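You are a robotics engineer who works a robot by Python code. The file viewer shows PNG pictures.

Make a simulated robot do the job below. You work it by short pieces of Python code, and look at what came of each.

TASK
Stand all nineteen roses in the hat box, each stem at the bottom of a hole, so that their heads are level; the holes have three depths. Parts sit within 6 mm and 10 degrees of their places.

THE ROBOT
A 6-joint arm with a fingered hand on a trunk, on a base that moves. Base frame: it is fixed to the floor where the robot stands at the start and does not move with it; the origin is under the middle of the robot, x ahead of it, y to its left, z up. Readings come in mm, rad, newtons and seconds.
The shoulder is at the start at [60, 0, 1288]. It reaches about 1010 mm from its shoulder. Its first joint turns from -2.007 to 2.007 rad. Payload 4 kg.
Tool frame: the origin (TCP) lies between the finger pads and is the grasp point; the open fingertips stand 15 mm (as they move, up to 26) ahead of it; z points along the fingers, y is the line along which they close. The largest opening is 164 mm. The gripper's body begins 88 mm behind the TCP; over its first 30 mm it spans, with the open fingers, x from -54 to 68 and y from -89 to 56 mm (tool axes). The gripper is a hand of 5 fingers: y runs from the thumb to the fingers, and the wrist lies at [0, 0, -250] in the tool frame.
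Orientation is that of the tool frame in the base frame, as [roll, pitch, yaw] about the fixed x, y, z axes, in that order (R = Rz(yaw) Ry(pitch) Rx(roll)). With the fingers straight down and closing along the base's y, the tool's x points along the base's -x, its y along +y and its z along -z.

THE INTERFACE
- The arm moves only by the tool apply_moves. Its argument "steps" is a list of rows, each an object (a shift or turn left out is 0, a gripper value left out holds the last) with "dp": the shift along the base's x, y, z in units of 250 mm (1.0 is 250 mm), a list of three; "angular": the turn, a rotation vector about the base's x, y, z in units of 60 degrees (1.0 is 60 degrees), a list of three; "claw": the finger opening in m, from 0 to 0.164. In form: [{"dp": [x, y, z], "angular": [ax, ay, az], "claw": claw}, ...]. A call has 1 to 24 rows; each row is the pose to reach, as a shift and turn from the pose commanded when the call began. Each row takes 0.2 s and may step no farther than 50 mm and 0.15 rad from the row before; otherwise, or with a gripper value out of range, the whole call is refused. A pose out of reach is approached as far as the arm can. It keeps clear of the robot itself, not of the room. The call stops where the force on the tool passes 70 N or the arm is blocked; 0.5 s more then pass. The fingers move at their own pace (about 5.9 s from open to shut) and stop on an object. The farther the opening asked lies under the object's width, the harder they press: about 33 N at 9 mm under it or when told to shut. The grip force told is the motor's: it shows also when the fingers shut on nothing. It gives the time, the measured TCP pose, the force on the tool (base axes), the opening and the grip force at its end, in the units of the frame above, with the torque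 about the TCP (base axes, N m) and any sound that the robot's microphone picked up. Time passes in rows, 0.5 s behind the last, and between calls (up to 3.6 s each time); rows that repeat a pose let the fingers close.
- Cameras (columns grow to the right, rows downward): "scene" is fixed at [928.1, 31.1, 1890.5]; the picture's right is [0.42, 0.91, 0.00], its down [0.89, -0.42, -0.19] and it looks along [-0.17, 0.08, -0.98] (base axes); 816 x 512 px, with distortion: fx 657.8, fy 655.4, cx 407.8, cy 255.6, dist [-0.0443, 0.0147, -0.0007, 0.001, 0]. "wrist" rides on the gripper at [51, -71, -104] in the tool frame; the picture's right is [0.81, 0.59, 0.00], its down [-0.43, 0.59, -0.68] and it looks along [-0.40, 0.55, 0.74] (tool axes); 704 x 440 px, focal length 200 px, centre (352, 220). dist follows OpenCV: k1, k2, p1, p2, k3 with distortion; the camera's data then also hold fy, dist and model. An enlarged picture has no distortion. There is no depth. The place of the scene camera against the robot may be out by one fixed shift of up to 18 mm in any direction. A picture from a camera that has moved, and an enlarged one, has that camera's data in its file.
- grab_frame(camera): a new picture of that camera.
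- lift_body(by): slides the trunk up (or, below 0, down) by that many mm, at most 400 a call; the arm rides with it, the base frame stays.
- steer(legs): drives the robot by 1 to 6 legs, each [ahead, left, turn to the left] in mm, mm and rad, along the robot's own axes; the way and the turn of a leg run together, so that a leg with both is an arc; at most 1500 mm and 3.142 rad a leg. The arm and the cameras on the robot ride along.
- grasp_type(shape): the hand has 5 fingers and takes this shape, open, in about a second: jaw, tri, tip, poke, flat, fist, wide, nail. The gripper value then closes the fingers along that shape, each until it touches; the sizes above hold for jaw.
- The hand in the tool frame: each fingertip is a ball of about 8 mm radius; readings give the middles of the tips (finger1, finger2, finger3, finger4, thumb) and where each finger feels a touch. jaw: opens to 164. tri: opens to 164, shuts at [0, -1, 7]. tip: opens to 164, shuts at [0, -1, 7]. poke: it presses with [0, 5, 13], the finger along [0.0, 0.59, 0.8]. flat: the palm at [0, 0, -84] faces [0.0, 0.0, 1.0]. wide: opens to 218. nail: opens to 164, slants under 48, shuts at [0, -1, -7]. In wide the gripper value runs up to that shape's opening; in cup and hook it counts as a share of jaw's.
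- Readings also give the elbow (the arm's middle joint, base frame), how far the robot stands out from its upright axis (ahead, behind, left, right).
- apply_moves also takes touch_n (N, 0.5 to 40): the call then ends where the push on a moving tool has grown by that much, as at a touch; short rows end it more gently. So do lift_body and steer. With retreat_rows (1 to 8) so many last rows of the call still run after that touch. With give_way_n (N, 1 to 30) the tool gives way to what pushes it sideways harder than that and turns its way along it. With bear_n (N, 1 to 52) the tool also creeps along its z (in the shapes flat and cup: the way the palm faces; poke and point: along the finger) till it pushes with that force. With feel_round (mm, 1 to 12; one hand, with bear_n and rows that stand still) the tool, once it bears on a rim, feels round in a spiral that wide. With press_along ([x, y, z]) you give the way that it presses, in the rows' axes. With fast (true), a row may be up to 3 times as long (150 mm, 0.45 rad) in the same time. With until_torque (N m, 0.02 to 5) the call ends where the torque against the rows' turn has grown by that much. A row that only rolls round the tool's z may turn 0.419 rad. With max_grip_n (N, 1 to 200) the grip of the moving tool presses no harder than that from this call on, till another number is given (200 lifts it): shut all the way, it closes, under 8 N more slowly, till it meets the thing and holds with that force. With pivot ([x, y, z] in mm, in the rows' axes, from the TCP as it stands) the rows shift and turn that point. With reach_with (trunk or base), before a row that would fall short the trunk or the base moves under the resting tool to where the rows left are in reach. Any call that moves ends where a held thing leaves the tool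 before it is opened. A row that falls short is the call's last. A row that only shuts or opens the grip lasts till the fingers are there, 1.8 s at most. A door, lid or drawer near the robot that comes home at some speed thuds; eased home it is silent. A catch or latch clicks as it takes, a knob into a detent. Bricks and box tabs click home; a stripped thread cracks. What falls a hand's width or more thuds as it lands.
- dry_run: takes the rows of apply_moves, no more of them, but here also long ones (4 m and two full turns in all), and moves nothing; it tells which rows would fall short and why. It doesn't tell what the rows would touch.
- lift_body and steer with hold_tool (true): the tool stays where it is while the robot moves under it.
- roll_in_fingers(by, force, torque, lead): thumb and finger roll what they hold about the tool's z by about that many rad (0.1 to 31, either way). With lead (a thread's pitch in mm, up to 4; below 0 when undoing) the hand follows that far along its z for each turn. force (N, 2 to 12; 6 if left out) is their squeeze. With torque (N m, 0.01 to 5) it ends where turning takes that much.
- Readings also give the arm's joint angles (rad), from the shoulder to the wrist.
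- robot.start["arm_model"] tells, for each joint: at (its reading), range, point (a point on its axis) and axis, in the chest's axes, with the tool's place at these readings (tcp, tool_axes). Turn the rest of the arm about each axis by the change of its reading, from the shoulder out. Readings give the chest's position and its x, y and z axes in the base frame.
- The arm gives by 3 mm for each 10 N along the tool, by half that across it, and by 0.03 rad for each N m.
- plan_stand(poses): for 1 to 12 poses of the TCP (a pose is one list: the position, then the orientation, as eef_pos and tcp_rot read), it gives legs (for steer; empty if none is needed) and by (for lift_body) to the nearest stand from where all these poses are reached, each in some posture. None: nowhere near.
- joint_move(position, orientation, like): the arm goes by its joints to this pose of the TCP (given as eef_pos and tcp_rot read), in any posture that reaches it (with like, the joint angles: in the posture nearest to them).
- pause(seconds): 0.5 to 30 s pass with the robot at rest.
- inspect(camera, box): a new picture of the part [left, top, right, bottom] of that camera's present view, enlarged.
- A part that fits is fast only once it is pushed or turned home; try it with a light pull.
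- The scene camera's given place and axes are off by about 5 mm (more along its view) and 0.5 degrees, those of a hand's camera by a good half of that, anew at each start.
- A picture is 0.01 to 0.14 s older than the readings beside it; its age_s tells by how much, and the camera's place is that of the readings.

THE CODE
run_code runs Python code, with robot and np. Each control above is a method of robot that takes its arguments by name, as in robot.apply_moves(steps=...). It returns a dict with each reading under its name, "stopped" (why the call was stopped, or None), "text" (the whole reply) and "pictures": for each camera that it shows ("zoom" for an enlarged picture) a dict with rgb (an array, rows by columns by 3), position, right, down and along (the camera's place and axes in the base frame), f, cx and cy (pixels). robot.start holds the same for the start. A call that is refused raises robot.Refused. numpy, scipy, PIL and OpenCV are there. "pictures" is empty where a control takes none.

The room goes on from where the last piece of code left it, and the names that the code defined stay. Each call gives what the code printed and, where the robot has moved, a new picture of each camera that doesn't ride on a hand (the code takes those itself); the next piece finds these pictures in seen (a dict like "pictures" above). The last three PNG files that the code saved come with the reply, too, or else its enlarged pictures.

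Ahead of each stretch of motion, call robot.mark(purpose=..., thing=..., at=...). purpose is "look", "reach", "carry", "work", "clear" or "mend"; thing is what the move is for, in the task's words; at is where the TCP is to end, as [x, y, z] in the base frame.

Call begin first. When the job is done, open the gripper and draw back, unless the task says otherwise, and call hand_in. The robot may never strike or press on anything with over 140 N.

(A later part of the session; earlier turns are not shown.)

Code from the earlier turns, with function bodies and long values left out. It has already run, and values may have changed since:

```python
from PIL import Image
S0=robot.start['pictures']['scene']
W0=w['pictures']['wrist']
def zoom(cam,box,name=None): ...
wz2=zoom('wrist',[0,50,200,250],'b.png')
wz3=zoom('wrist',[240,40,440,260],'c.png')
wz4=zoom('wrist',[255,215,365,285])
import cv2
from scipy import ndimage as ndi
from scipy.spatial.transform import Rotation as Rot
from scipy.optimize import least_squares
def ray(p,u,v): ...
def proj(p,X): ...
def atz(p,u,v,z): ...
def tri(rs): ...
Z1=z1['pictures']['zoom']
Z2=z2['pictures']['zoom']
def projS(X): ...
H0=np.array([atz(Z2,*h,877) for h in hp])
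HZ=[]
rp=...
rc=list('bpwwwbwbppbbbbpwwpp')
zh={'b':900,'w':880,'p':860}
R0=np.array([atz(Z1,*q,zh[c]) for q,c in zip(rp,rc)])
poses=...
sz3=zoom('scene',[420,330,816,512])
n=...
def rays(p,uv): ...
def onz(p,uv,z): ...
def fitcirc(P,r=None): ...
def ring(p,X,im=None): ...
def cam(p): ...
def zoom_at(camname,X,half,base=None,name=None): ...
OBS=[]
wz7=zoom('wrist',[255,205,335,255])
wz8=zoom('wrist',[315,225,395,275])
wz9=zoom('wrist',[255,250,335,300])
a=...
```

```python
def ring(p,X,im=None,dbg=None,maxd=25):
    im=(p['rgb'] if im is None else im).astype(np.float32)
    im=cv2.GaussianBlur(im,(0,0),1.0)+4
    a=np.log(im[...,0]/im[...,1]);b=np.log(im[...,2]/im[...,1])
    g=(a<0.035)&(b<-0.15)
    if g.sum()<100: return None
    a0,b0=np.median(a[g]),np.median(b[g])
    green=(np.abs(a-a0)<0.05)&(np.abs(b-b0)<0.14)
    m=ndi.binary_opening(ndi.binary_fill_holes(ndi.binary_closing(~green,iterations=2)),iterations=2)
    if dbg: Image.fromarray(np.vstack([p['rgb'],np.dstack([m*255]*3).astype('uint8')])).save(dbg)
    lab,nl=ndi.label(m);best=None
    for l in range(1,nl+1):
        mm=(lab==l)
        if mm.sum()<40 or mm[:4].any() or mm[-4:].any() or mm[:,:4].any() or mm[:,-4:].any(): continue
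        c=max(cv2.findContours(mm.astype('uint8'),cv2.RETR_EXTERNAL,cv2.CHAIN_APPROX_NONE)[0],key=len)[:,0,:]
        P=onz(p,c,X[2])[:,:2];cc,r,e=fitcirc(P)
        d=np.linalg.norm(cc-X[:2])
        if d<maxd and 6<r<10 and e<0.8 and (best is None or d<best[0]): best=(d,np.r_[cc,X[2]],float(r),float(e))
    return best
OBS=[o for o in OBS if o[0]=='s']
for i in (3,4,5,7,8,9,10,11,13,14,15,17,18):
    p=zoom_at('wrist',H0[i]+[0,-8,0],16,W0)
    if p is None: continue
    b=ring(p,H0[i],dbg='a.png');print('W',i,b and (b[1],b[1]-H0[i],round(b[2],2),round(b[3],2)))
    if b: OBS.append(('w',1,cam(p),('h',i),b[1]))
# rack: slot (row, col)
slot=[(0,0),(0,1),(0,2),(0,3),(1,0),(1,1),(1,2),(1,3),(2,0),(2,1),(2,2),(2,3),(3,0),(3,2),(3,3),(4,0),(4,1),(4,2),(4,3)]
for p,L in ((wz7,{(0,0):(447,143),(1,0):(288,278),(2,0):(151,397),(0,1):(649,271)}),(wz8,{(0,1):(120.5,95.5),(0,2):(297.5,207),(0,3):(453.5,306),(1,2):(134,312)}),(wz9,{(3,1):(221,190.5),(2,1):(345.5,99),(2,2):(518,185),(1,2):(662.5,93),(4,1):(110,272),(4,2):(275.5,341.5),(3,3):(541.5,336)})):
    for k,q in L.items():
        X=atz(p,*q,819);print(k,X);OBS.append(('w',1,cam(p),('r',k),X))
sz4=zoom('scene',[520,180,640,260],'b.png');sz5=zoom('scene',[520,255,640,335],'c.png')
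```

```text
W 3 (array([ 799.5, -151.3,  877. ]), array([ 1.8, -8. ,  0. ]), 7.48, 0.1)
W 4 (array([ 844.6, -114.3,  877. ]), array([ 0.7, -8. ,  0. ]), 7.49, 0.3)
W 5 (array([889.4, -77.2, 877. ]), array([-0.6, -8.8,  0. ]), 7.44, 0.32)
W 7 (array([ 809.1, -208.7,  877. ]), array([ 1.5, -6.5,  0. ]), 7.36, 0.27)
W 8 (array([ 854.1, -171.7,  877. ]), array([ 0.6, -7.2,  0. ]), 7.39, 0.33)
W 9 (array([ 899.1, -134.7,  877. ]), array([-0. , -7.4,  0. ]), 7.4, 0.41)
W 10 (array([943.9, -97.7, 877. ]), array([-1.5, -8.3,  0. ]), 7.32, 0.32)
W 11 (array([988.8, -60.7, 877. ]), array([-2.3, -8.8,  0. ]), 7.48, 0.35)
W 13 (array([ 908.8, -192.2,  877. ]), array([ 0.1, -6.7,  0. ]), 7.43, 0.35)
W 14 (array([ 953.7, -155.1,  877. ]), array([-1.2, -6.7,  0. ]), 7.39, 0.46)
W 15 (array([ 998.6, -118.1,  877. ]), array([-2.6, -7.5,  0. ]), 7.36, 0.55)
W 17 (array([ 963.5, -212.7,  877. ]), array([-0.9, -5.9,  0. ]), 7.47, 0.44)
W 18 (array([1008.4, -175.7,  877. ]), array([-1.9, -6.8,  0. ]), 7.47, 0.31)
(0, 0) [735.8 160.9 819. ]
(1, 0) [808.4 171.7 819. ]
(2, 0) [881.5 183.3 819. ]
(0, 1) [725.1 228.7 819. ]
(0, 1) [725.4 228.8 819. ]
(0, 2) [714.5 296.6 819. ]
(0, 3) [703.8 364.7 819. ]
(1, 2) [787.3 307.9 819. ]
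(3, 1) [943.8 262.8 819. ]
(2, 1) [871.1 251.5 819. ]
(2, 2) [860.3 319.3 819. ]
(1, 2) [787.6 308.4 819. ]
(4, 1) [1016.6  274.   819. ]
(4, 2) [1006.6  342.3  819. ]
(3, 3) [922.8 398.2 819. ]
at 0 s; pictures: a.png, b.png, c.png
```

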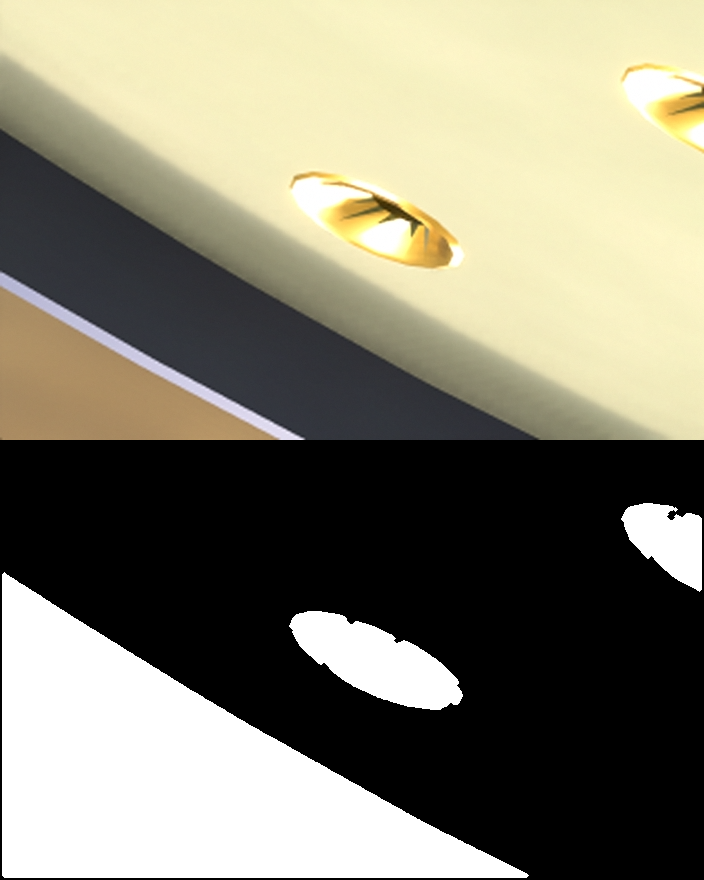

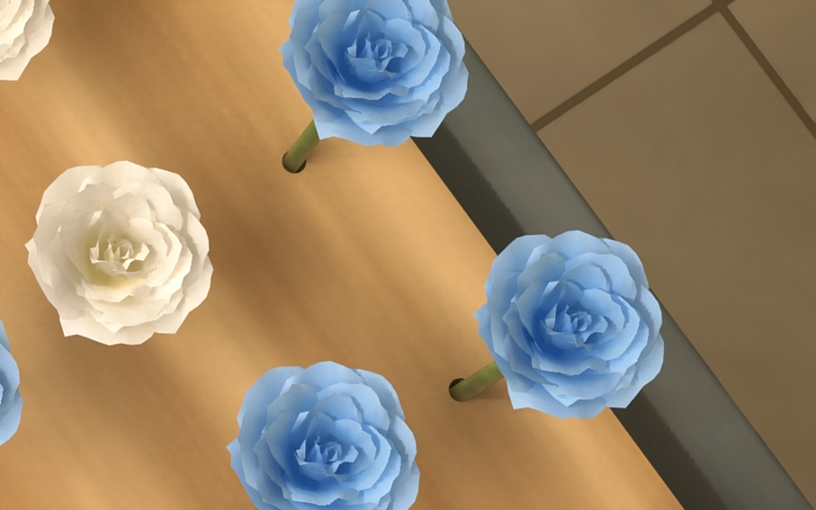

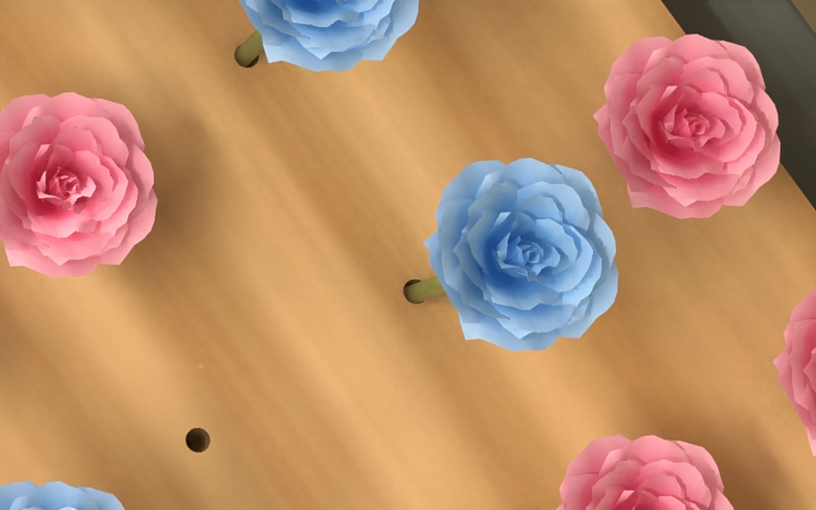

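```python
for p,L in ((sz4,{(1,3):(293.5,162),(2,3):(460,390)}),(sz5,{(2,2):(246,56),(3,2):(415,291.5),(3,1):(197.5,440)})):
    for k,q in L.items():
        X=atz(p,*q,819);print(k,X);OBS.append(('s',0,cam(p),('r',k),X))
# hex indices
hc=np.array([899.4,-127.0]);ea=np.array([46.0,37.5]);eb=np.array([9.5,-58.55])
HI=np.round(np.linalg.solve(np.c_[ea,eb],(H0[:,:2]-hc).T).T).astype(int)
def Rtool(r): return Rot.from_euler('xyz',r['tcp_rot']).as_matrix()
def camR(c): return np.c_[c['right'],c['down'],c['along']]
def holes(x):
    cx,cy,cz,pt,an=x[12:17]
    a=pt*np.array([np.cos(an),np.sin(an)]);b=pt*np.array([np.cos(an-2*np.pi/3),np.sin(an-2*np.pi/3)])
    return np.c_[np.array([cx,cy])+HI@np.array([a,b]),np.full(19,cz)]
def rack(x,k):
    ox,oy,oz,pa,pb,an=x[17:23]
    return np.array([ox+k[0]*pa*np.cos(an)-k[1]*pb*np.sin(an),oy+k[0]*pa*np.sin(an)+k[1]*pb*np.cos(an),oz])
def fix(c,kind,x=None):
    x=XB if x is None else x
    e=x[0:6] if kind=='s' else x[6:12]
    Rc=camR(c);R2=Rc@Rot.from_rotvec(e[3:]*1e-3).as_matrix()
    d=dict(c);d['position']=np.array(c['position'])+(e[:3] if kind=='s' else Rc@e[:3]);d['right'],d['down'],d['along']=R2.T
    return d
def ba(verbose=True):
    global XB,H
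    views=sorted({o[1] for o in OBS if o[0]=='w'});vi={v:i for i,v in enumerate(views)}
    RC=np.array([camR(o[2]) for o in OBS]);PC=np.array([o[2]['position'] for o in OBS])
    DC=np.array([np.linalg.solve(camR(o[2]),o[4]-o[2]['position']) for o in OBS]);DC/=np.linalg.norm(DC,axis=1)[:,None]
    isw=np.array([o[0]=='w' for o in OBS]);VI=np.array([vi.get(o[1],0) for o in OBS])
    def res(x,raw=False):
        Hh=holes(x);X=np.array([Hh[o[3][1]] if o[3][0]=='h' else rack(x,o[3][1]) for o in OBS])
        V=x[23:].reshape(-1,6)[VI]*isw[:,None]
        rv=np.where(isw[:,None],x[9:12],x[3:6])*1e-3
        d=np.einsum('nij,nj->ni',RC,DC+np.cross(rv,DC));d=d+np.cross(V[:,3:]*1e-3,d)
        o=PC+np.where(isw[:,None],RC@x[6:9],x[0:3])+V[:,:3]
        e=np.cross(X-o,d)
        if raw: return e
        return np.r_[e.ravel()/0.25,x[0:3]/12,x[3:6]/8,x[6:9]/2.5,x[9:12]/4.5,(x[23:].reshape(-1,6)/[.3,.3,.3,1,1,1]).ravel()]
    x0=np.r_[XB[:23],np.zeros(6*len(views))]
    s=least_squares(res,x0,x_scale='jac');XB=s.x;H=holes(XB)
    if verbose:
        sd=np.sqrt(np.diag(np.linalg.inv(s.jac.T@s.jac)))
        with np.printoptions(precision=2):
            print('scene',XB[:6],sd[:6]);print('wrist',XB[6:12],sd[6:12]);print('box',XB[12:16],np.degrees(XB[16]),sd[12:16]);print('rack',XB[17:22],np.degrees(XB[22]),sd[17:22])
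            e=np.linalg.norm(res(XB,True),axis=1);print('res rms',np.sqrt((e**2).mean()),'max',e.max(),OBS[e.argmax()][1],OBS[e.argmax()][3]);print('views rms',np.sqrt((XB[23:].reshape(-1,6)**2).mean(0)))
XB=np.r_[np.zeros(12),899,-134,877,59.4,np.arctan2(37.5,46),736,161,819,74,69,0.152]
ba()
def headmask(im,c):
    im=cv2.GaussianBlur(im.astype(np.float32),(0,0),1.2)+4
    a=np.log(im[...,0]/im[...,1]);b=np.log(im[...,2]/im[...,1])
    if c=='b': m=(b>0.1)&(a<-0.05)
    elif c=='p': m=(a>0.17)&(b>-0.1)
    else: m=(b>-0.3)&(im[...,1]>120)&(a>-0.02)&(a<0.17)
    return ndi.binary_opening(ndi.binary_fill_holes(ndi.binary_closing(m,iterations=2)),iterations=3)
HS=[];tiles=[]
for i in range(19):
    p=zoom_at('scene',R0[i],26);m=headmask(p['rgb'],rc[i]);lab,_=ndi.label(m);u,v=proj(p,R0[i]);mm=lab==lab[int(v),int(u)]
    vv,uu=ndi.center_of_mass(mm);HS.append((cam(p),uu,vv,np.sqrt(mm.sum()/np.pi)))
    t=p['rgb'].copy();cv2.drawContours(t,cv2.findContours(mm.astype('uint8'),0,1)[0],-1,(255,0,0),2);cv2.circle(t,(int(uu),int(vv)),5,(0,0,0),-1)
    tiles.append(cv2.resize(t[:,153:663],(240,240)))
tiles.append(tiles[0]*0)
Image.fromarray(np.vstack([np.hstack(tiles[i*5:i*5+5]) for i in range(4)])).save('a.png')
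def head(i,dz=0):
    c,u,v,r=HS[i];return atz(fix(c,'s'),u,v,XB[19]+{'b':81,'w':61,'p':41}[rc[i]]+dz)
for i in range(19):
    X=head(i);print(i,rc[i],X,X-rack(XB,slot[i]),round(HS[i][3]/HS[i][0]['f']*((X-S0['position'])@S0['along']),1))
```

```text
(1, 3) [772.6 391.2 819. ]
(2, 3) [846.3 402.1 819. ]
(2, 2) [856.7 333.3 819. ]
(3, 2) [930.4 344.3 819. ]
(3, 1) [940.7 275.6 819. ]
scene [ 5.57 -6.66 -5.01 -2.95 -2.27 -3.41] [ 7.3   3.99 10.33  3.42  3.13  3.98]
wrist [ 0.37  0.21 -0.1  -0.36  0.16  1.12] [2.46 2.49 2.46 1.29 2.86 3.01]
box [ 907.55 -136.71  871.16   59.44] 39.42187740992819 [6.53 3.39 5.13 0.85]
rack [737.63 162.7  816.53  74.35  69.39] 8.758585826043872 [4.45 3.84 5.85 1.07 1.  ]
res rms 0.10896307379421062 max 0.37480624829240566 1 ('r', (3, 3))
views rms [0.   0.   0.   0.04 0.02 0.04]
0 b [739.7 168.7 897.5] [ 2.  6. 81.] 21.7
1 p [728.9 233.2 857.5] [ 1.8  2.  41. ] 22.8
2 w [715.6 303.5 877.5] [-0.9  3.6 61. ] 22.7
3 w [705.3 372.1 877.5] [-0.6  3.7 61. ] 22.8
4 w [813.5 176.3 877.5] [ 2.4  2.3 61. ] 23.1
5 b [803.3 247.1 897.5] [ 2.8  4.5 81. ] 22.5
6 w [790.7 309.7 877.5] [ 0.7 -1.5 61. ] 23.1
7 b [775.2 383.7 897.5] [-4.2  4.  81. ] 22.3
8 p [886.5 187.  857.5] [ 1.9  1.7 41. ] 23.0
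9 p [876.  255.4 857.5] [ 1.9  1.5 41. ] 23.0
10 b [859.3 326.2 897.5] [-4.2  3.7 81. ] 22.5
11 b [855.6 395.6 897.5] [ 2.7  4.5 81. ] 22.5
12 b [960.8 201.1 897.5] [ 2.7  4.5 81. ] 22.7
13 b [939.2 338.2 897.5] [ 2.2  4.4 81. ] 22.6
14 p [928.3 403.9 857.5] [ 2.   1.5 41. ] 23.0
15 w [1033.8  210.5  877.5] [ 2.3  2.6 61. ] 23.3
16 w [1023.1  280.1  877.5] [ 2.1  3.5 61. ] 23.2
17 p [1012.4  346.4  857.5] [ 1.9  1.2 41. ] 23.1
18 p [1001.8  415.1  857.5] [ 1.9  1.4 41. ] 23.1
at 0 s; pictures: a.png
```

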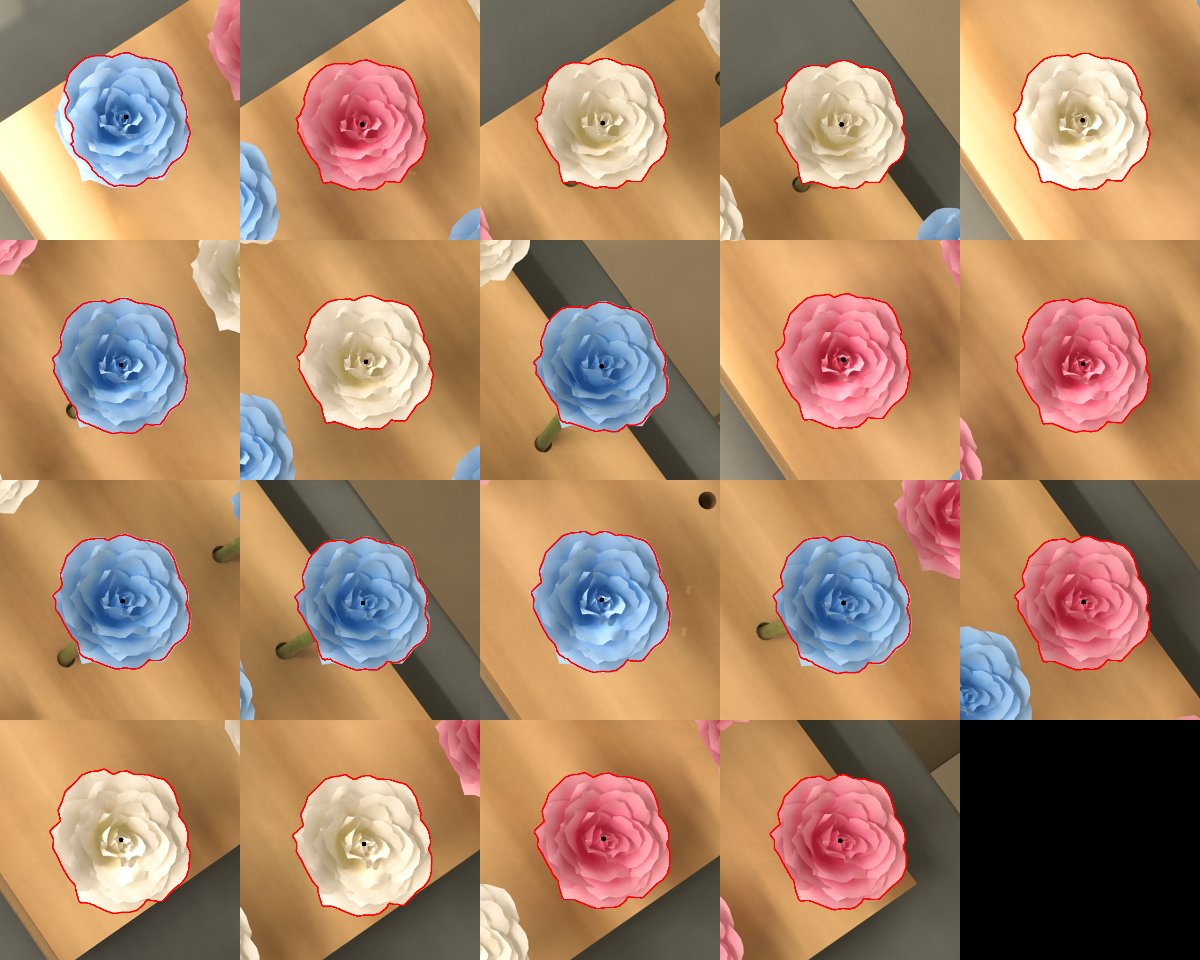

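```python
for x in (780,795,805,812,818):
    print(x,robot.dry_run(steps=[{'dp':[(x-517.4)/250,-42/250,0],'angular':[0,0,-1.35]}])['text'])
def ps(P): return robot.plan_stand(poses=[[float(a) for a in (*p,np.pi,0,np.pi/2+.15)] for p in P])['text']
print(ps([(1018,-178,920),(1018,-178,1000),(740,168,900)]))
print(ps([(1002,415,860),(1002,415,920),(800,-200,900)]))
print(ps([(1002,415,860),(1018,-178,920)]))
pz=zoom('wrist',[330,90,450,200],'a.png')
```

```text
780 every row is in reach
fingertips at the last pose, as now bent (base frame): [[738.0, 78.0, 1043.0], [843.0, 62.0, 1043.0], [860.0, -43.0, 1043.0], [765.0, -90.0, 1043.0], [690.0, -16.0, 1043.0]]
795 every row is in reach
fingertips at the last pose, as now bent (base frame): [[753.0, 78.0, 1043.0], [858.0, 62.0, 1043.0], [875.0, -43.0, 1043.0], [780.0, -90.0, 1043.0], [705.0, -16.0, 1043.0]]
805 every row is in reach
fingertips at the last pose, as now bent (base frame): [[763.0, 78.0, 1043.0], [868.0, 62.0, 1043.0], [885.0, -43.0, 1043.0], [790.0, -90.0, 1043.0], [715.0, -16.0, 1043.0]]
812 every row is in reach
fingertips at the last pose, as now bent (base frame): [[770.0, 78.0, 1043.0], [875.0, 62.0, 1043.0], [892.0, -43.0, 1043.0], [797.0, -90.0, 1043.0], [722.0, -16.0, 1043.0]]
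818 every row is in reach
fingertips at the last pose, as now bent (base frame): [[776.0, 78.0, 1043.0], [881.0, 62.0, 1043.0], [898.0, -43.0, 1043.0], [803.0, -90.0, 1043.0], [728.0, -16.0, 1043.0]]
legs: [[300.0, -150.0, 0.0]]
by: 0.0
legs: None
by: None
legs: None
by: None
at 0 s; pictures: scene, a.png
```

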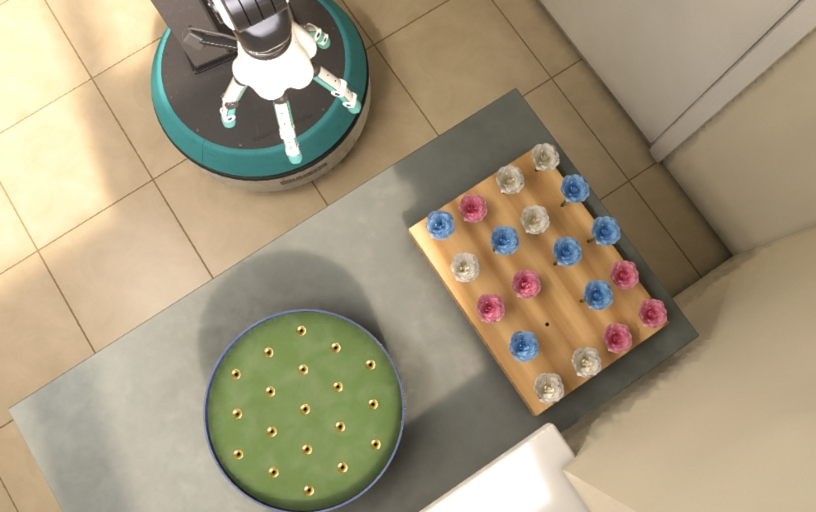

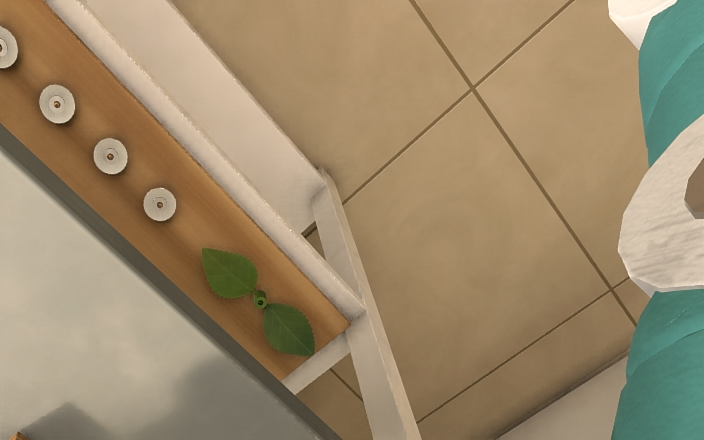

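```python
print(atz(pz,322,168,0)@n)
robot.mark(purpose='reach',thing='long blue rose in the rack',at=[738,163,903])
r=robot.steer(legs=[[270,95,0]]);print(r['text'])
r=robot.grasp_type(shape='tri');print(r['text'])
W=robot.grab_frame(camera='wrist')['pictures']['wrist'];Image.fromarray(W['rgb']).resize((1408,880),Image.LANCZOS).save('a.png')
```

```text
614.1994162081552
time_s: 2.7
eef_pos: [792.3, 134.1, 1049.8]
tcp_rot: [-3.142, -0.001, 3.141]
ft_force: [-0.5, -0.4, 0.4]
wrist_torque: [0.0, 0.0, 0.0]
finger_gap: 164.0
gripper_force: 0.1
shape: jaw
fingertips: [[84.1, -28.0, 7.1], [52.6, 73.4, 6.4], [-53.2, 73.2, 6.4], [-85.0, -27.9, 6.9], [0.3, -90.0, 7.7]]
joint angles: [-0.089, 0.419, 0.0, 2.059, -0.002, 0.663, -1.482]
elbow: [513.5, 108.2, 1593.9]
trunk travel left (down, up): [-816.0, 174.0]
robot x, y, heading: [275.2, 88.7, -0.004]
stands out: [615.0, 340.0, 311.0, 311.0]
chest position: [275.0, 94.9, 1287.8]
chest axes: [[1.0, 0.0, -0.0016], [0.0, 1.0, -0.0011], [0.0016, 0.0011, 1.0]]
time_s: 3.6
eef_pos: [791.9, 134.0, 1050.0]
tcp_rot: [-3.142, -0.001, 3.141]
ft_force: [-0.1, -0.1, 0.8]
wrist_torque: [0.01, 0.0, 0.0]
finger_gap: 164.0
gripper_force: 0.1
shape: tri
fingertips: [[112.5, -35.6, -10.5], [52.6, 73.4, 6.4], [-53.2, 73.2, 6.4], [-112.5, -36.1, -10.5], [0.3, -90.0, 7.7]]
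joint angles: [-0.089, 0.417, 0.0, 2.061, -0.002, 0.663, -1.482]
elbow: [514.8, 108.5, 1594.4]
trunk travel left (down, up): [-816.0, 174.0]
robot x, y, heading: [275.3, 88.7, -0.004]
stands out: [643.0, 340.0, 311.0, 311.0]
chest position: [274.7, 94.9, 1287.8]
chest axes: [[1.0, 0.0, -0.0014], [0.0, 1.0, -0.001], [0.0014, 0.001, 1.0]]
at 4 s; pictures: scene, a.png
```

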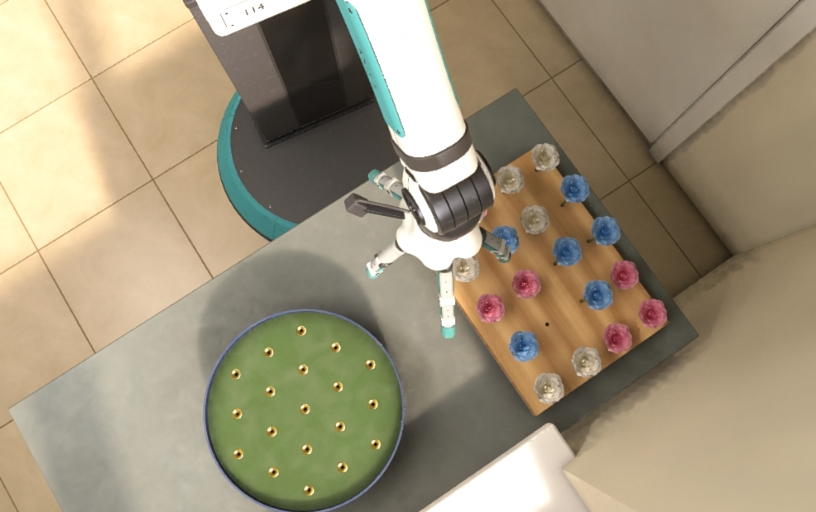

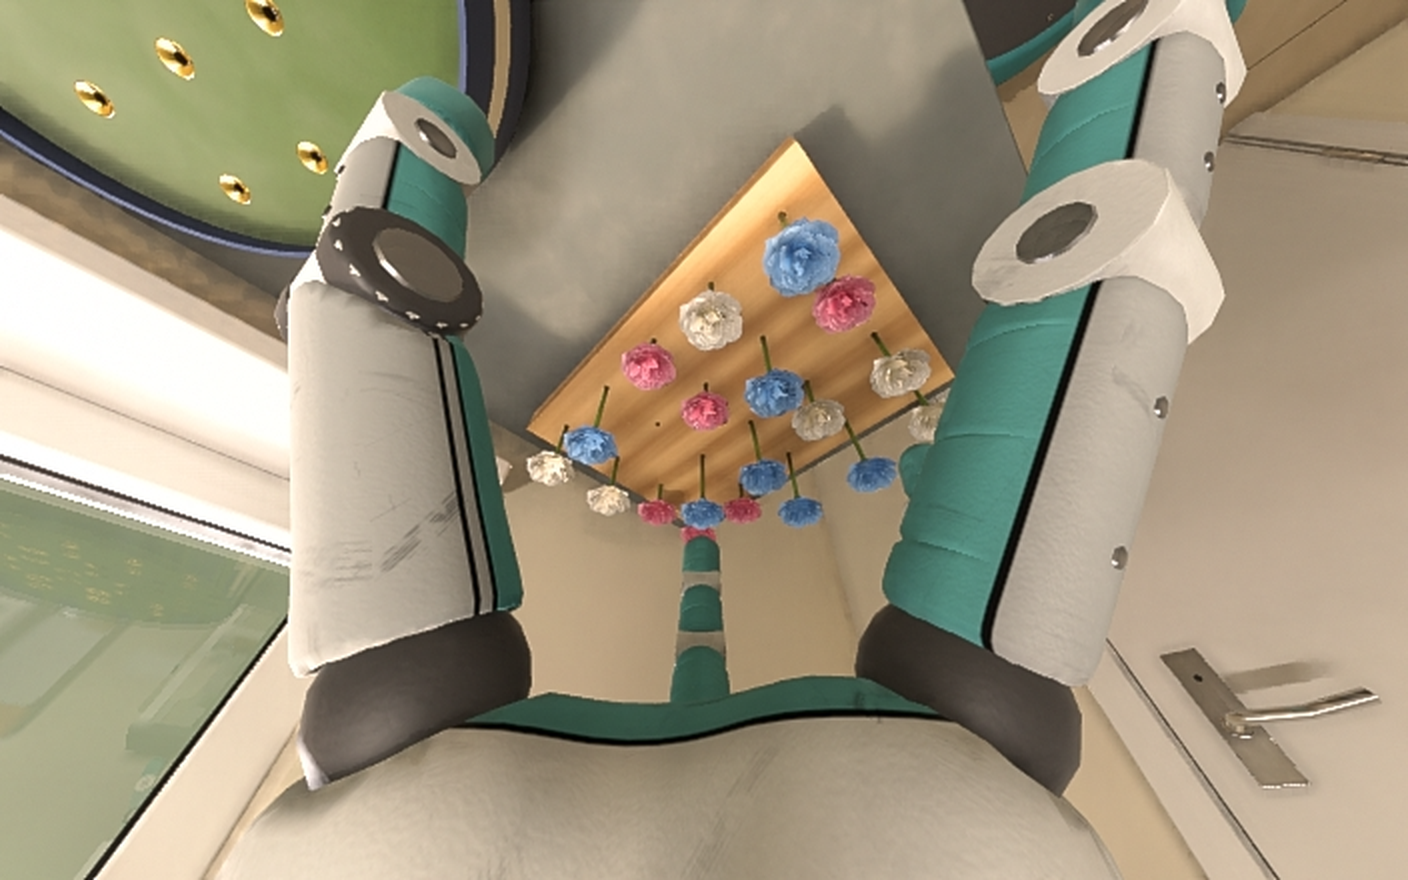

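```python
VID=2
def see_holes(W,ids=range(19),maxd=15,verbose=True,emax=0.3):
    global VID
    VID+=1;Wf=fix(W,'w');out={}
    for i in ids:
        d=H[i]-Wf['position']
        if d@Wf['along']<30: continue
        u,v=proj(Wf,H[i]);half=max(14,200*16/(d@Wf['along']))
        if not(8<u<696 and 8<v<432): continue
        p=zoom_at('wrist',H[i],half,Wf)
        if p is None: continue
        pf=fix(p,'w');b=ring(pf,H[i],maxd=maxd)
        if b and b[3]<emax:
            if verbose: print('W',i,b[1]-H[i],round(b[2],2),round(b[3],2))
            OBS.append(('w',VID,cam(p),('h',i),atz(p,*proj(pf,b[1]),H[i][2])));out[i]=b[1]-H[i]
    return out
see_holes(W)
q1=zoom('wrist',[320,95,460,182],'a.png');q2=zoom('wrist',[265,165,385,240],'b.png');q3=zoom('wrist',[345,160,475,241],'c.png')
```

```text
W 6 [0.3 1.5 0. ] 7.64 0.06
W 10 [0.4 1.6 0. ] 7.62 0.12
W 11 [0.3 1.5 0. ] 7.64 0.13
W 15 [0.4 1.5 0. ] 7.61 0.18
at 4 s; pictures: a.png, b.png, c.png
```

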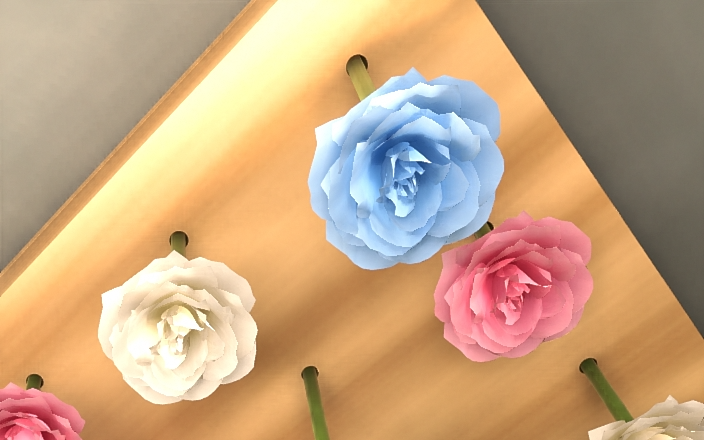

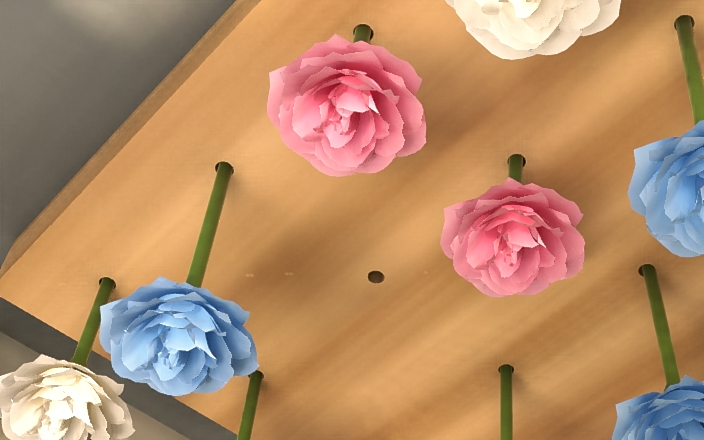

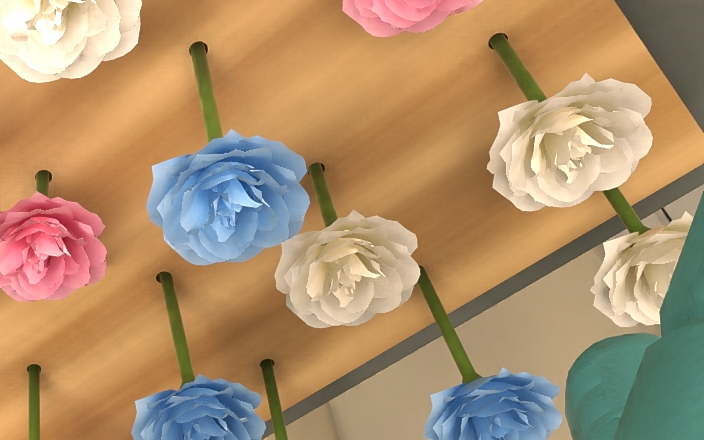

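```python
for p,L in ((q1,{(0,0):(356.7,65.5),(1,0):(179,240.5),(2,0):(35,381.5),(1,1):(310,373.5),(0,2):(588.5,366)}),(q2,{(2,0):(363.5,33),(3,0):(225,169),(4,0):(107,283.5),(3,1):(376,277),(2,1):(516.7,161.5),(2,2):(647,270.5),(3,2):(506.5,370)}),(q3,{(1,1):(198.5,49.5),(0,2):(498,41.5),(1,2):(317,169.5),(2,3):(267,364)})):
    for k,q in L.items():
        X=atz(p,*q,819);OBS.append(('w',VID,cam(p),('r',k),X))
ba()
for i,p,q in ((0,q1,(406,169)),(1,q1,(514,288)),(4,q1,(178,329)),(8,q2,(347,106)),(9,q2,(513,238)),(12,q2,(179,337)),(5,q3,(229,198)),(6,q3,(347,270)),(2,q3,(570,144))):
    c,u,v,_=HS[i];X,e=tri([ray(fix(c,'s'),u,v),ray(fix(p,'w'),*q)]);print(i,rc[i],X,X-rack(XB,slot[i]),round(e[0],2))
# heights on rose 0 from the first side view
pf=fix(wz4,'w')
def onaxis(pf,u,v,P):
    o,d=ray(pf,u,v);t=((P[:2]-o[:2])@d[:2])/(d[:2]@d[:2]);return o+t*d
for nm,(u,v) in dict(left=(685,405),right=(982,480),bud=(850,375),neck=(812,545)).items():
    print(nm,onaxis(pf,703.5-u/2,439.5-v/2,head(0)))
# box rim
for z in (880,890,900):
    P=np.array([atz(fix(Z2,'s'),*q,z) for q in [(410,36),(176,280),(637,260),(300,62),(600,140),(230,420),(590,420)]]);print(z,fitcirc(P[:,:2]))
    P=np.array([atz(fix(wz2,'w'),*q,z) for q in [(0,46),(150,96),(300,200),(300,430),(100,372),(0,318)]]);print(z,np.linalg.norm(P[:,:2]-XB[12:14],axis=1))
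```

```text
scene [ 7.02 -5.85 -1.89 -3.04 -1.69 -6.57] [4.28 3.46 2.88 3.23 2.71 2.06]
wrist [ 0.36  0.03 -0.06 -0.54  3.09 -0.67] [2.45 2.45 2.45 1.1  1.72 1.64]
box [ 909.93 -135.79  868.75   59.75] 39.60182022370297 [2.57 2.58 2.54 0.12]
rack [738.29 164.9  813.71  74.71  69.77] 8.929755060429793 [2.52 2.52 2.56 0.16 0.15]
res rms 0.11806098223484915 max 0.3747523264713474 1 ('r', (1, 0))
views rms [0.02 0.07 0.28 0.58 0.32 0.08]
0 b [739.1 171.5 887.2] [ 0.8  6.6 73.4] 0.65
1 p [728.6 236.2 852.2] [ 1.1  2.4 38.5] 0.03
4 w [814.4 178.5 873.1] [ 2.3  2.  59.4] 0.44
8 p [887.9 189.4 853.3] [ 2.   1.3 39.6] 0.56
9 p [877.2 258.4 853. ] [ 2.1  1.4 39.3] 0.53
12 b [962.6 204.  893.6] [ 2.9  4.3 79.9] 0.36
5 b [803.7 250.3 892.2] [ 2.4  4.9 78.5] 0.13
6 w [790.9 313.3 872.6] [ 0.5 -1.  58.9] 0.22
2 w [715.1 306.8 873. ] [-1.6  4.1 59.3] 0.0
left [725.8 187.9 896.9]
right [753.8 148.6 893.8]
bud [741.4 169.1 907.6]
neck [741.7 168.6 872.2]
880 (array([ 909.8, -135.7]), np.float64(149.15016622055498), np.float64(2.2032166806236906))
880 [148.3 151.8 145.7 153.6 161.1 161.6]
890 (array([ 910. , -134.1]), np.float64(147.67110671354246), np.float64(2.1812071088691805))
890 [153.3 160.7 156.9 139.5 138.6 139.7]
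900 (array([ 910.3, -132.5]), np.float64(146.19204793719564), np.float64(2.1591974147982587))
900 [159.4 170.  168.2 127.1 116.2 117.9]
at 4 s; pictures: none, as the robot has not moved
```

```python
from scipy.interpolate import splprep,splev
LAST=r
def Rphi(phi):
    a=np.radians(phi);y=np.array([np.cos(a),np.sin(a),0]);z=np.array([0,0,-1.]);return np.c_[np.cross(y,z),y,z]
def pos(): return np.array(LAST['eef_pos'],float)
def rounded(P,rad):
    P=[np.array(p,float) for p in P];out=[P[0]]
    rad=np.broadcast_to(rad,(max(len(P)-2,0),))
    for k in range(1,len(P)-1):
        a,b,c=P[k-1],P[k],P[k+1];la,lc=np.linalg.norm(a-b),np.linalg.norm(c-b)
        ra=min(rad[k-1],la*(1 if k==1 else .5));rb=min(rad[k-1],lc*(1 if k==len(P)-2 else .5))
        p0=b+(a-b)/max(la,1e-9)*ra;p2=b+(c-b)/max(lc,1e-9)*rb
        for t in np.linspace(0,1,15): out.append((1-t)**2*p0+2*t*(1-t)*b+t*t*p2)
    out.append(P[-1]);return np.array(out)
def timed(Q,vmax=45,acc=12,vlim=None,nmin=2):
    s=np.r_[0,np.cumsum(np.linalg.norm(np.diff(Q,axis=0),axis=1))];L=max(s[-1],1e-3)
    g=np.linspace(0,L,600);m=(g[1:]+g[:-1])/2
    v=np.minimum(vmax,np.sqrt(2*acc*np.minimum(m,L-m)))
    if vlim is not None: v=np.minimum(v,vlim(m,L))
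    t=np.r_[0,np.cumsum(np.diff(g)/v)];N=max(nmin,int(np.ceil(t[-1])))
    ss=np.interp(np.arange(1,N+1)/N*t[-1],t,g)
    return np.array([np.interp(ss,s,Q[:,k]) for k in range(3)]).T,ss/L
def send(P,R=None,frac=None,claw=None,**kw):
    global LAST
    p0=pos();rv=np.zeros(3) if R is None else Rot.from_matrix(R@Rtool(LAST).T).as_rotvec()
    frac=np.arange(1,len(P)+1)/len(P) if frac is None else frac
    rows=[]
    for k,p in enumerate(P):
        row={'dp':[float(a) for a in (np.array(p)-p0)/250],'angular':[float(a) for a in rv*frac[k]/(np.pi/3)]}
        c=claw[k] if isinstance(claw,(list,np.ndarray)) else claw
        if c is not None: row['claw']=float(c)/1000
        rows.append(row)
    LAST=robot.apply_moves(steps=rows,**kw);return LAST
def go(W,rad=30,R=None,claw=None,vmax=45,acc=12,vlim=None,nmin=2,**kw):
    P,f=timed(rounded([pos()]+list(W),rad),vmax,acc,vlim,nmin);return send(P,R,f,claw,**kw)
def wrist(name=None):
    W=robot.grab_frame(camera='wrist')['pictures']['wrist']
    if name: Image.fromarray(W['rgb']).resize((1408,880),Image.LANCZOS).save(name)
    return W
PHI=27.6
a=rack(XB,slot[0])
r=go([[a[0],a[1],990],[a[0],a[1],945]],R=Rphi(PHI),claw=68,nmin=15);print(r['text'])
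W=wrist('a.png')
```

```text
time_s: 7.6
eef_pos: [737.5, 164.8, 943.6]
tcp_rot: [-3.139, 0.001, 2.054]
ft_force: [0.6, 0.0, -0.3]
wrist_torque: [-0.01, -0.01, 0.02]
finger_gap: 66.2
gripper_force: 0.0
shape: tri
fingertips: [[113.5, -37.3, -11.0], [25.5, 34.0, 6.8], [-24.6, 33.7, 6.9], [-112.5, -36.0, -10.6], [0.4, -42.4, 7.0]]
joint angles: [-0.173, 0.588, 0.0, 2.19, -0.002, 0.363, -0.311]
elbow: [560.1, 132.5, 1557.4]
joints allow a turn about the tool's z of: [3.316, -2.618]
trunk travel left (down, up): [-816.0, 174.0]
robot x, y, heading: [275.3, 88.7, -0.004]
stands out: [542.0, 340.0, 311.0, 311.0]
chest position: [274.7, 95.0, 1287.8]
chest axes: [[1.0, 0.0, -0.0014], [0.0, 1.0, -0.0011], [0.0014, 0.0011, 1.0]]
at 8 s; pictures: scene, a.png
```

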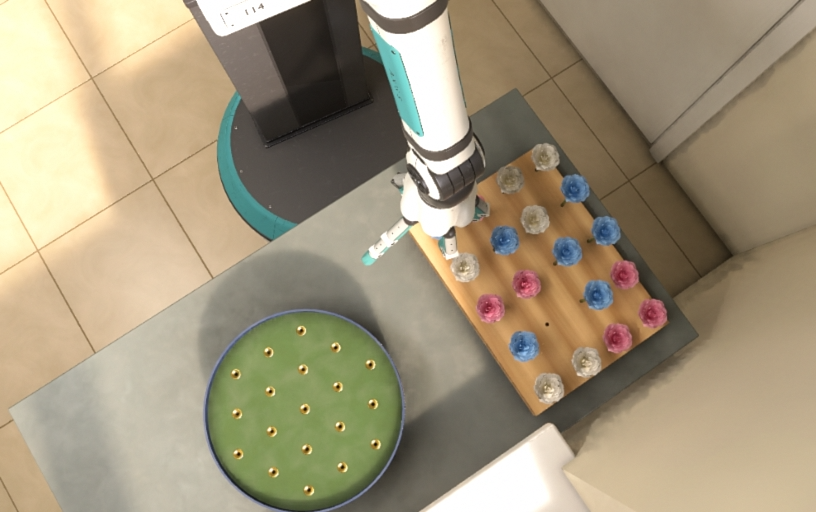

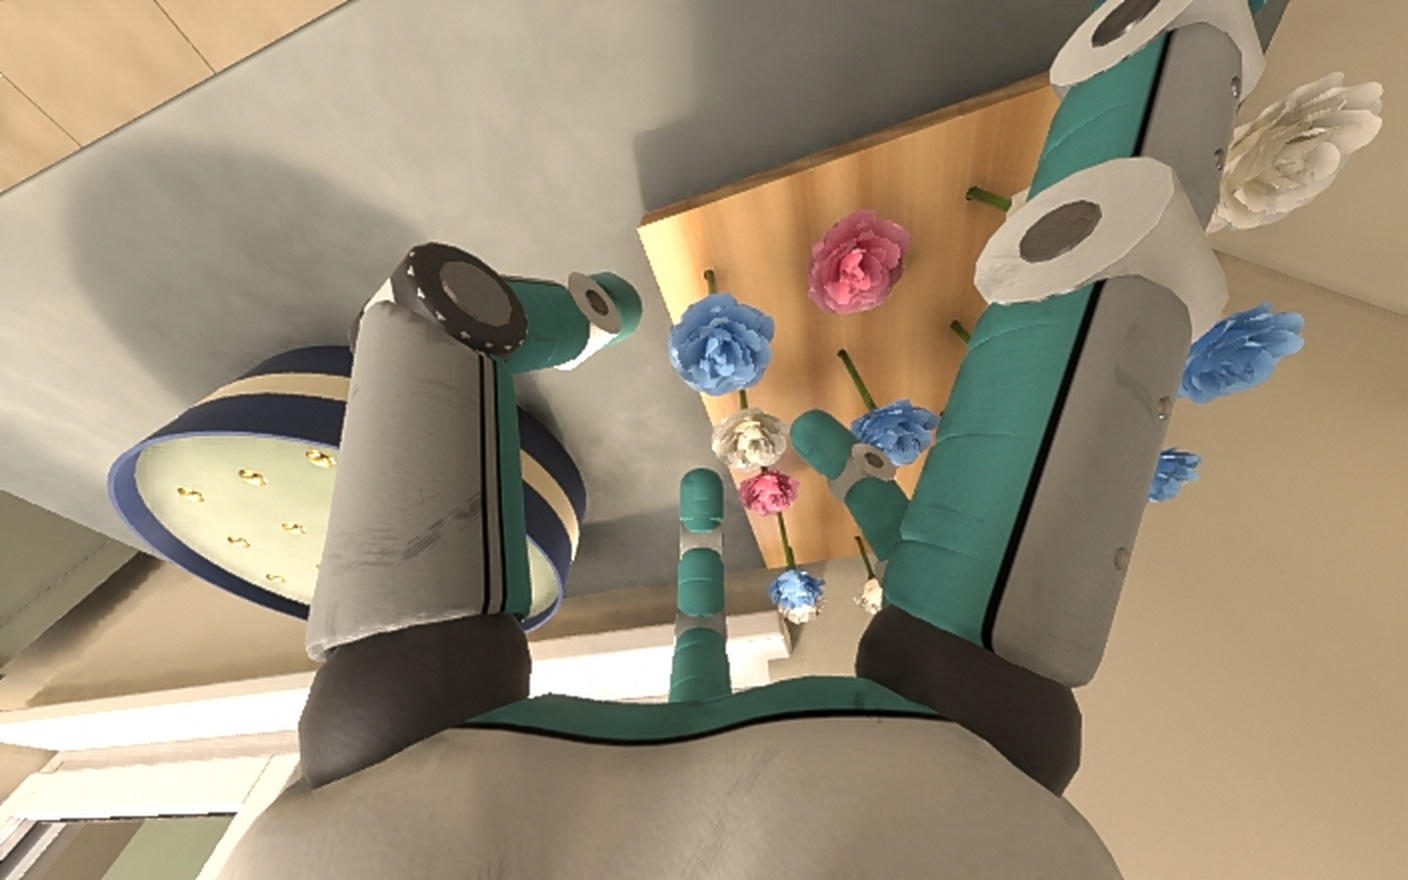

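```python
see_holes(W,emax=0.4)
q1=zoom('wrist',[300,120,440,207],'a.png');q2=zoom('wrist',[400,85,530,185],'b.png');q3=zoom('wrist',[340,250,450,335],'c.png')
for p in (q1,q2,q3):
    print({k:proj(fix(p,'w'),rack(XB,k)) for k in slot+[(3,1)] if (np.abs(proj(fix(p,'w'),rack(XB,k))-[352,220])<[352,220]).all()})
```

```text
{(0, 0): array([260.6,  99.9]), (0, 1): array([567. ,   5.3]), (1, 0): array([339.1, 358. ]), (1, 1): array([594.3, 293.7])}
{(0, 1): array([122.1, 157.5]), (0, 2): array([426.2,  63.6]), (1, 1): array([146. , 409.9]), (1, 2): array([393.6, 347.5]), (1, 3): array([669.6, 278. ])}
{(3, 0): array([309. ,  22.1]), (4, 0): array([341.9, 130.4]), (4, 1): array([516.8, 102.1]), (4, 2): array([703.9,  71.8])}
at 8 s; pictures: a.png, b.png, c.png
```

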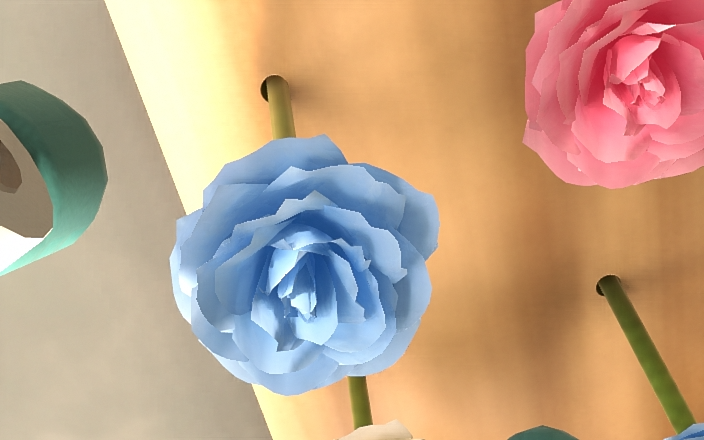

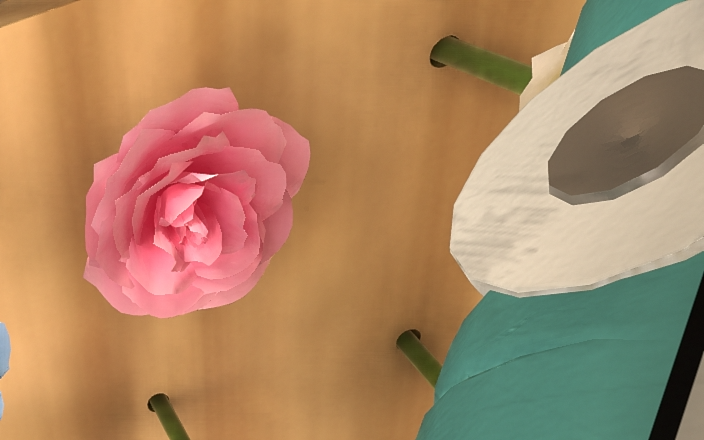

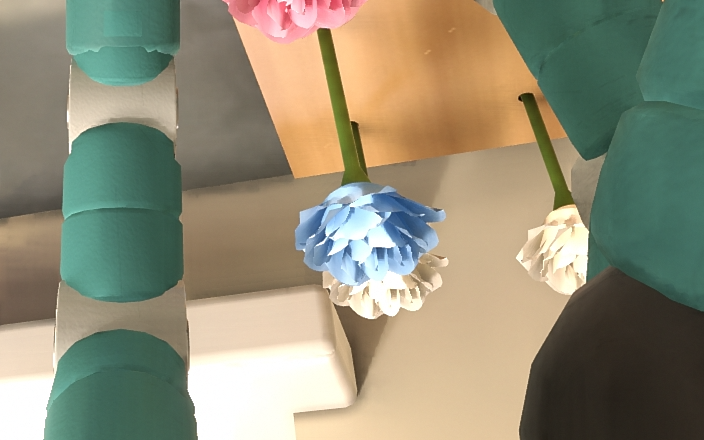

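```python
for p,L in ((q1,{(0,0):(274.5,89),(1,1):(608.5,286)}),(q2,{(1,1):(158.5,403),(0,2):(445.5,52),(1,2):(408.5,340.5)}),(q3,{(4,1):(526.5,97.5),(4,0):(351,126)})):
    for k,q in L.items():
        X=atz(p,*q,819);OBS.append(('w',VID,cam(p),('r',k),X))
def ba(verbose=True):
    global XB,H,VW
    views=sorted({o[1] for o in OBS if o[0]=='w'});vi={v:i for i,v in enumerate(views)}
    RC=np.array([camR(o[2]) for o in OBS]);PC=np.array([o[2]['position'] for o in OBS])
    DC=np.array([np.linalg.solve(camR(o[2]),o[4]-o[2]['position']) for o in OBS]);DC/=np.linalg.norm(DC,axis=1)[:,None]
    isw=np.array([o[0]=='w' for o in OBS]);VI=np.array([vi.get(o[1],0) for o in OBS])
    SG=np.array([[1.5,1.5,.5,1.5,1.5,2] if v==1 else [.3,.3,.3,1,1,1] for v in views])
    def res(x,raw=False):
        Hh=holes(x);X=np.array([Hh[o[3][1]] if o[3][0]=='h' else rack(x,o[3][1]) for o in OBS])
        V=x[23:].reshape(-1,6)[VI]*isw[:,None]
        rv=np.where(isw[:,None],x[9:12],x[3:6])*1e-3
        d=np.einsum('nij,nj->ni',RC,DC+np.cross(rv,DC));d=d+np.cross(V[:,3:]*1e-3,d)
        o=PC+np.where(isw[:,None],RC@x[6:9],x[0:3])+V[:,:3]
        e=np.cross(X-o,d)
        if raw: return e
        return np.r_[e.ravel()/0.25,x[0:3]/12,x[3:6]/8,x[6:9]/3,x[9:12]/4.5,(x[23:].reshape(-1,6)/SG).ravel(),(x[15]-60)/.15]
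    x0=np.r_[XB[:23],np.zeros(6*len(views))]
    s=least_squares(res,x0,x_scale='jac');XB=s.x;H=holes(XB);VW=dict(zip(views,XB[23:].reshape(-1,6)))
    if verbose:
        sd=np.sqrt(np.diag(np.linalg.inv(s.jac.T@s.jac)))
        with np.printoptions(precision=2):
            print('scene',XB[:6],sd[:6]);print('wrist',XB[6:12],sd[6:12]);print('box',XB[12:16],np.degrees(XB[16]),sd[12:16]);print('rack',XB[17:22],np.degrees(XB[22]),sd[17:22])
            e=np.linalg.norm(res(XB,True),axis=1);print('res rms',np.sqrt((e**2).mean()),'max',e.max(),OBS[e.argmax()][1],OBS[e.argmax()][3]);print('views rms',np.sqrt((XB[23:].reshape(-1,6)**2).mean(0)))
ba()
print(head(0),rack(XB,(0,0)))
c,u,v,_=HS[0];print(tri([ray(fix(c,'s'),u,v),ray(fix(q1,'w'),304,266)]))
print('sill',tri([ray(fix(sz3,'s'),265,316),ray(fix(q3,'w'),330,325)]))
p=zoom('wrist',[270,115,450,280]);pf=fix(p,'w');im=p['rgb'].copy()
for t in LAST['fingertips']:
    X=pos()+Rtool(LAST)@t;u,v=proj(pf,X);rr=8*pf['f']/((X-pf['position'])@pf['along'])
    if rr>0: cv2.circle(im,(int(u),int(v)),int(rr),(255,0,0),1)
Image.fromarray(im).resize((1408,880),Image.LANCZOS).save('a.png')
pf=fix(q3,'w')
for nm,(u,v) in dict(left=(296,238),right=(445,215),bud=(370,282),neck=(355,172)).items():
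    print(nm,onaxis(pf,u,v,head(12)))
```

```text
scene [ 8.58 -3.34  0.45 -3.51 -1.15 -4.62] [3.72 2.65 3.32 3.17 2.7  3.23]
wrist [ 0.79  2.12  1.98 -1.73  1.56  0.48] [0.72 2.04 2.19 1.03 2.37 2.48]
box [ 911.59 -133.79  867.83   59.94] 39.482100544393184 [1.19 0.95 3.01 0.13]
rack [740.05 168.12 812.67  74.97  70.  ] 8.828559338718533 [0.59 0.56 3.03 0.18 0.17]
res rms 0.11668398923438775 max 0.3772133732200032 1 ('r', (3, 3))
views rms [0.56 0.36 0.28 0.74 0.53 0.15]
[741.8 174.2 893.7] [740.1 168.1 812.7]
(array([741.4, 173.3, 892.9]), [1.000722776081544, 1.0007227760815338])
sill (array([1088. ,  196.2,  870.5]), [0.7995517548753939, 0.7995517548753501])
left [965.5 184.8 894. ]
right [961.  230.3 892.2]
bud [965.1 204.9 909.3]
neck [965.  206.2 873.4]
at 8 s; pictures: a.png
```

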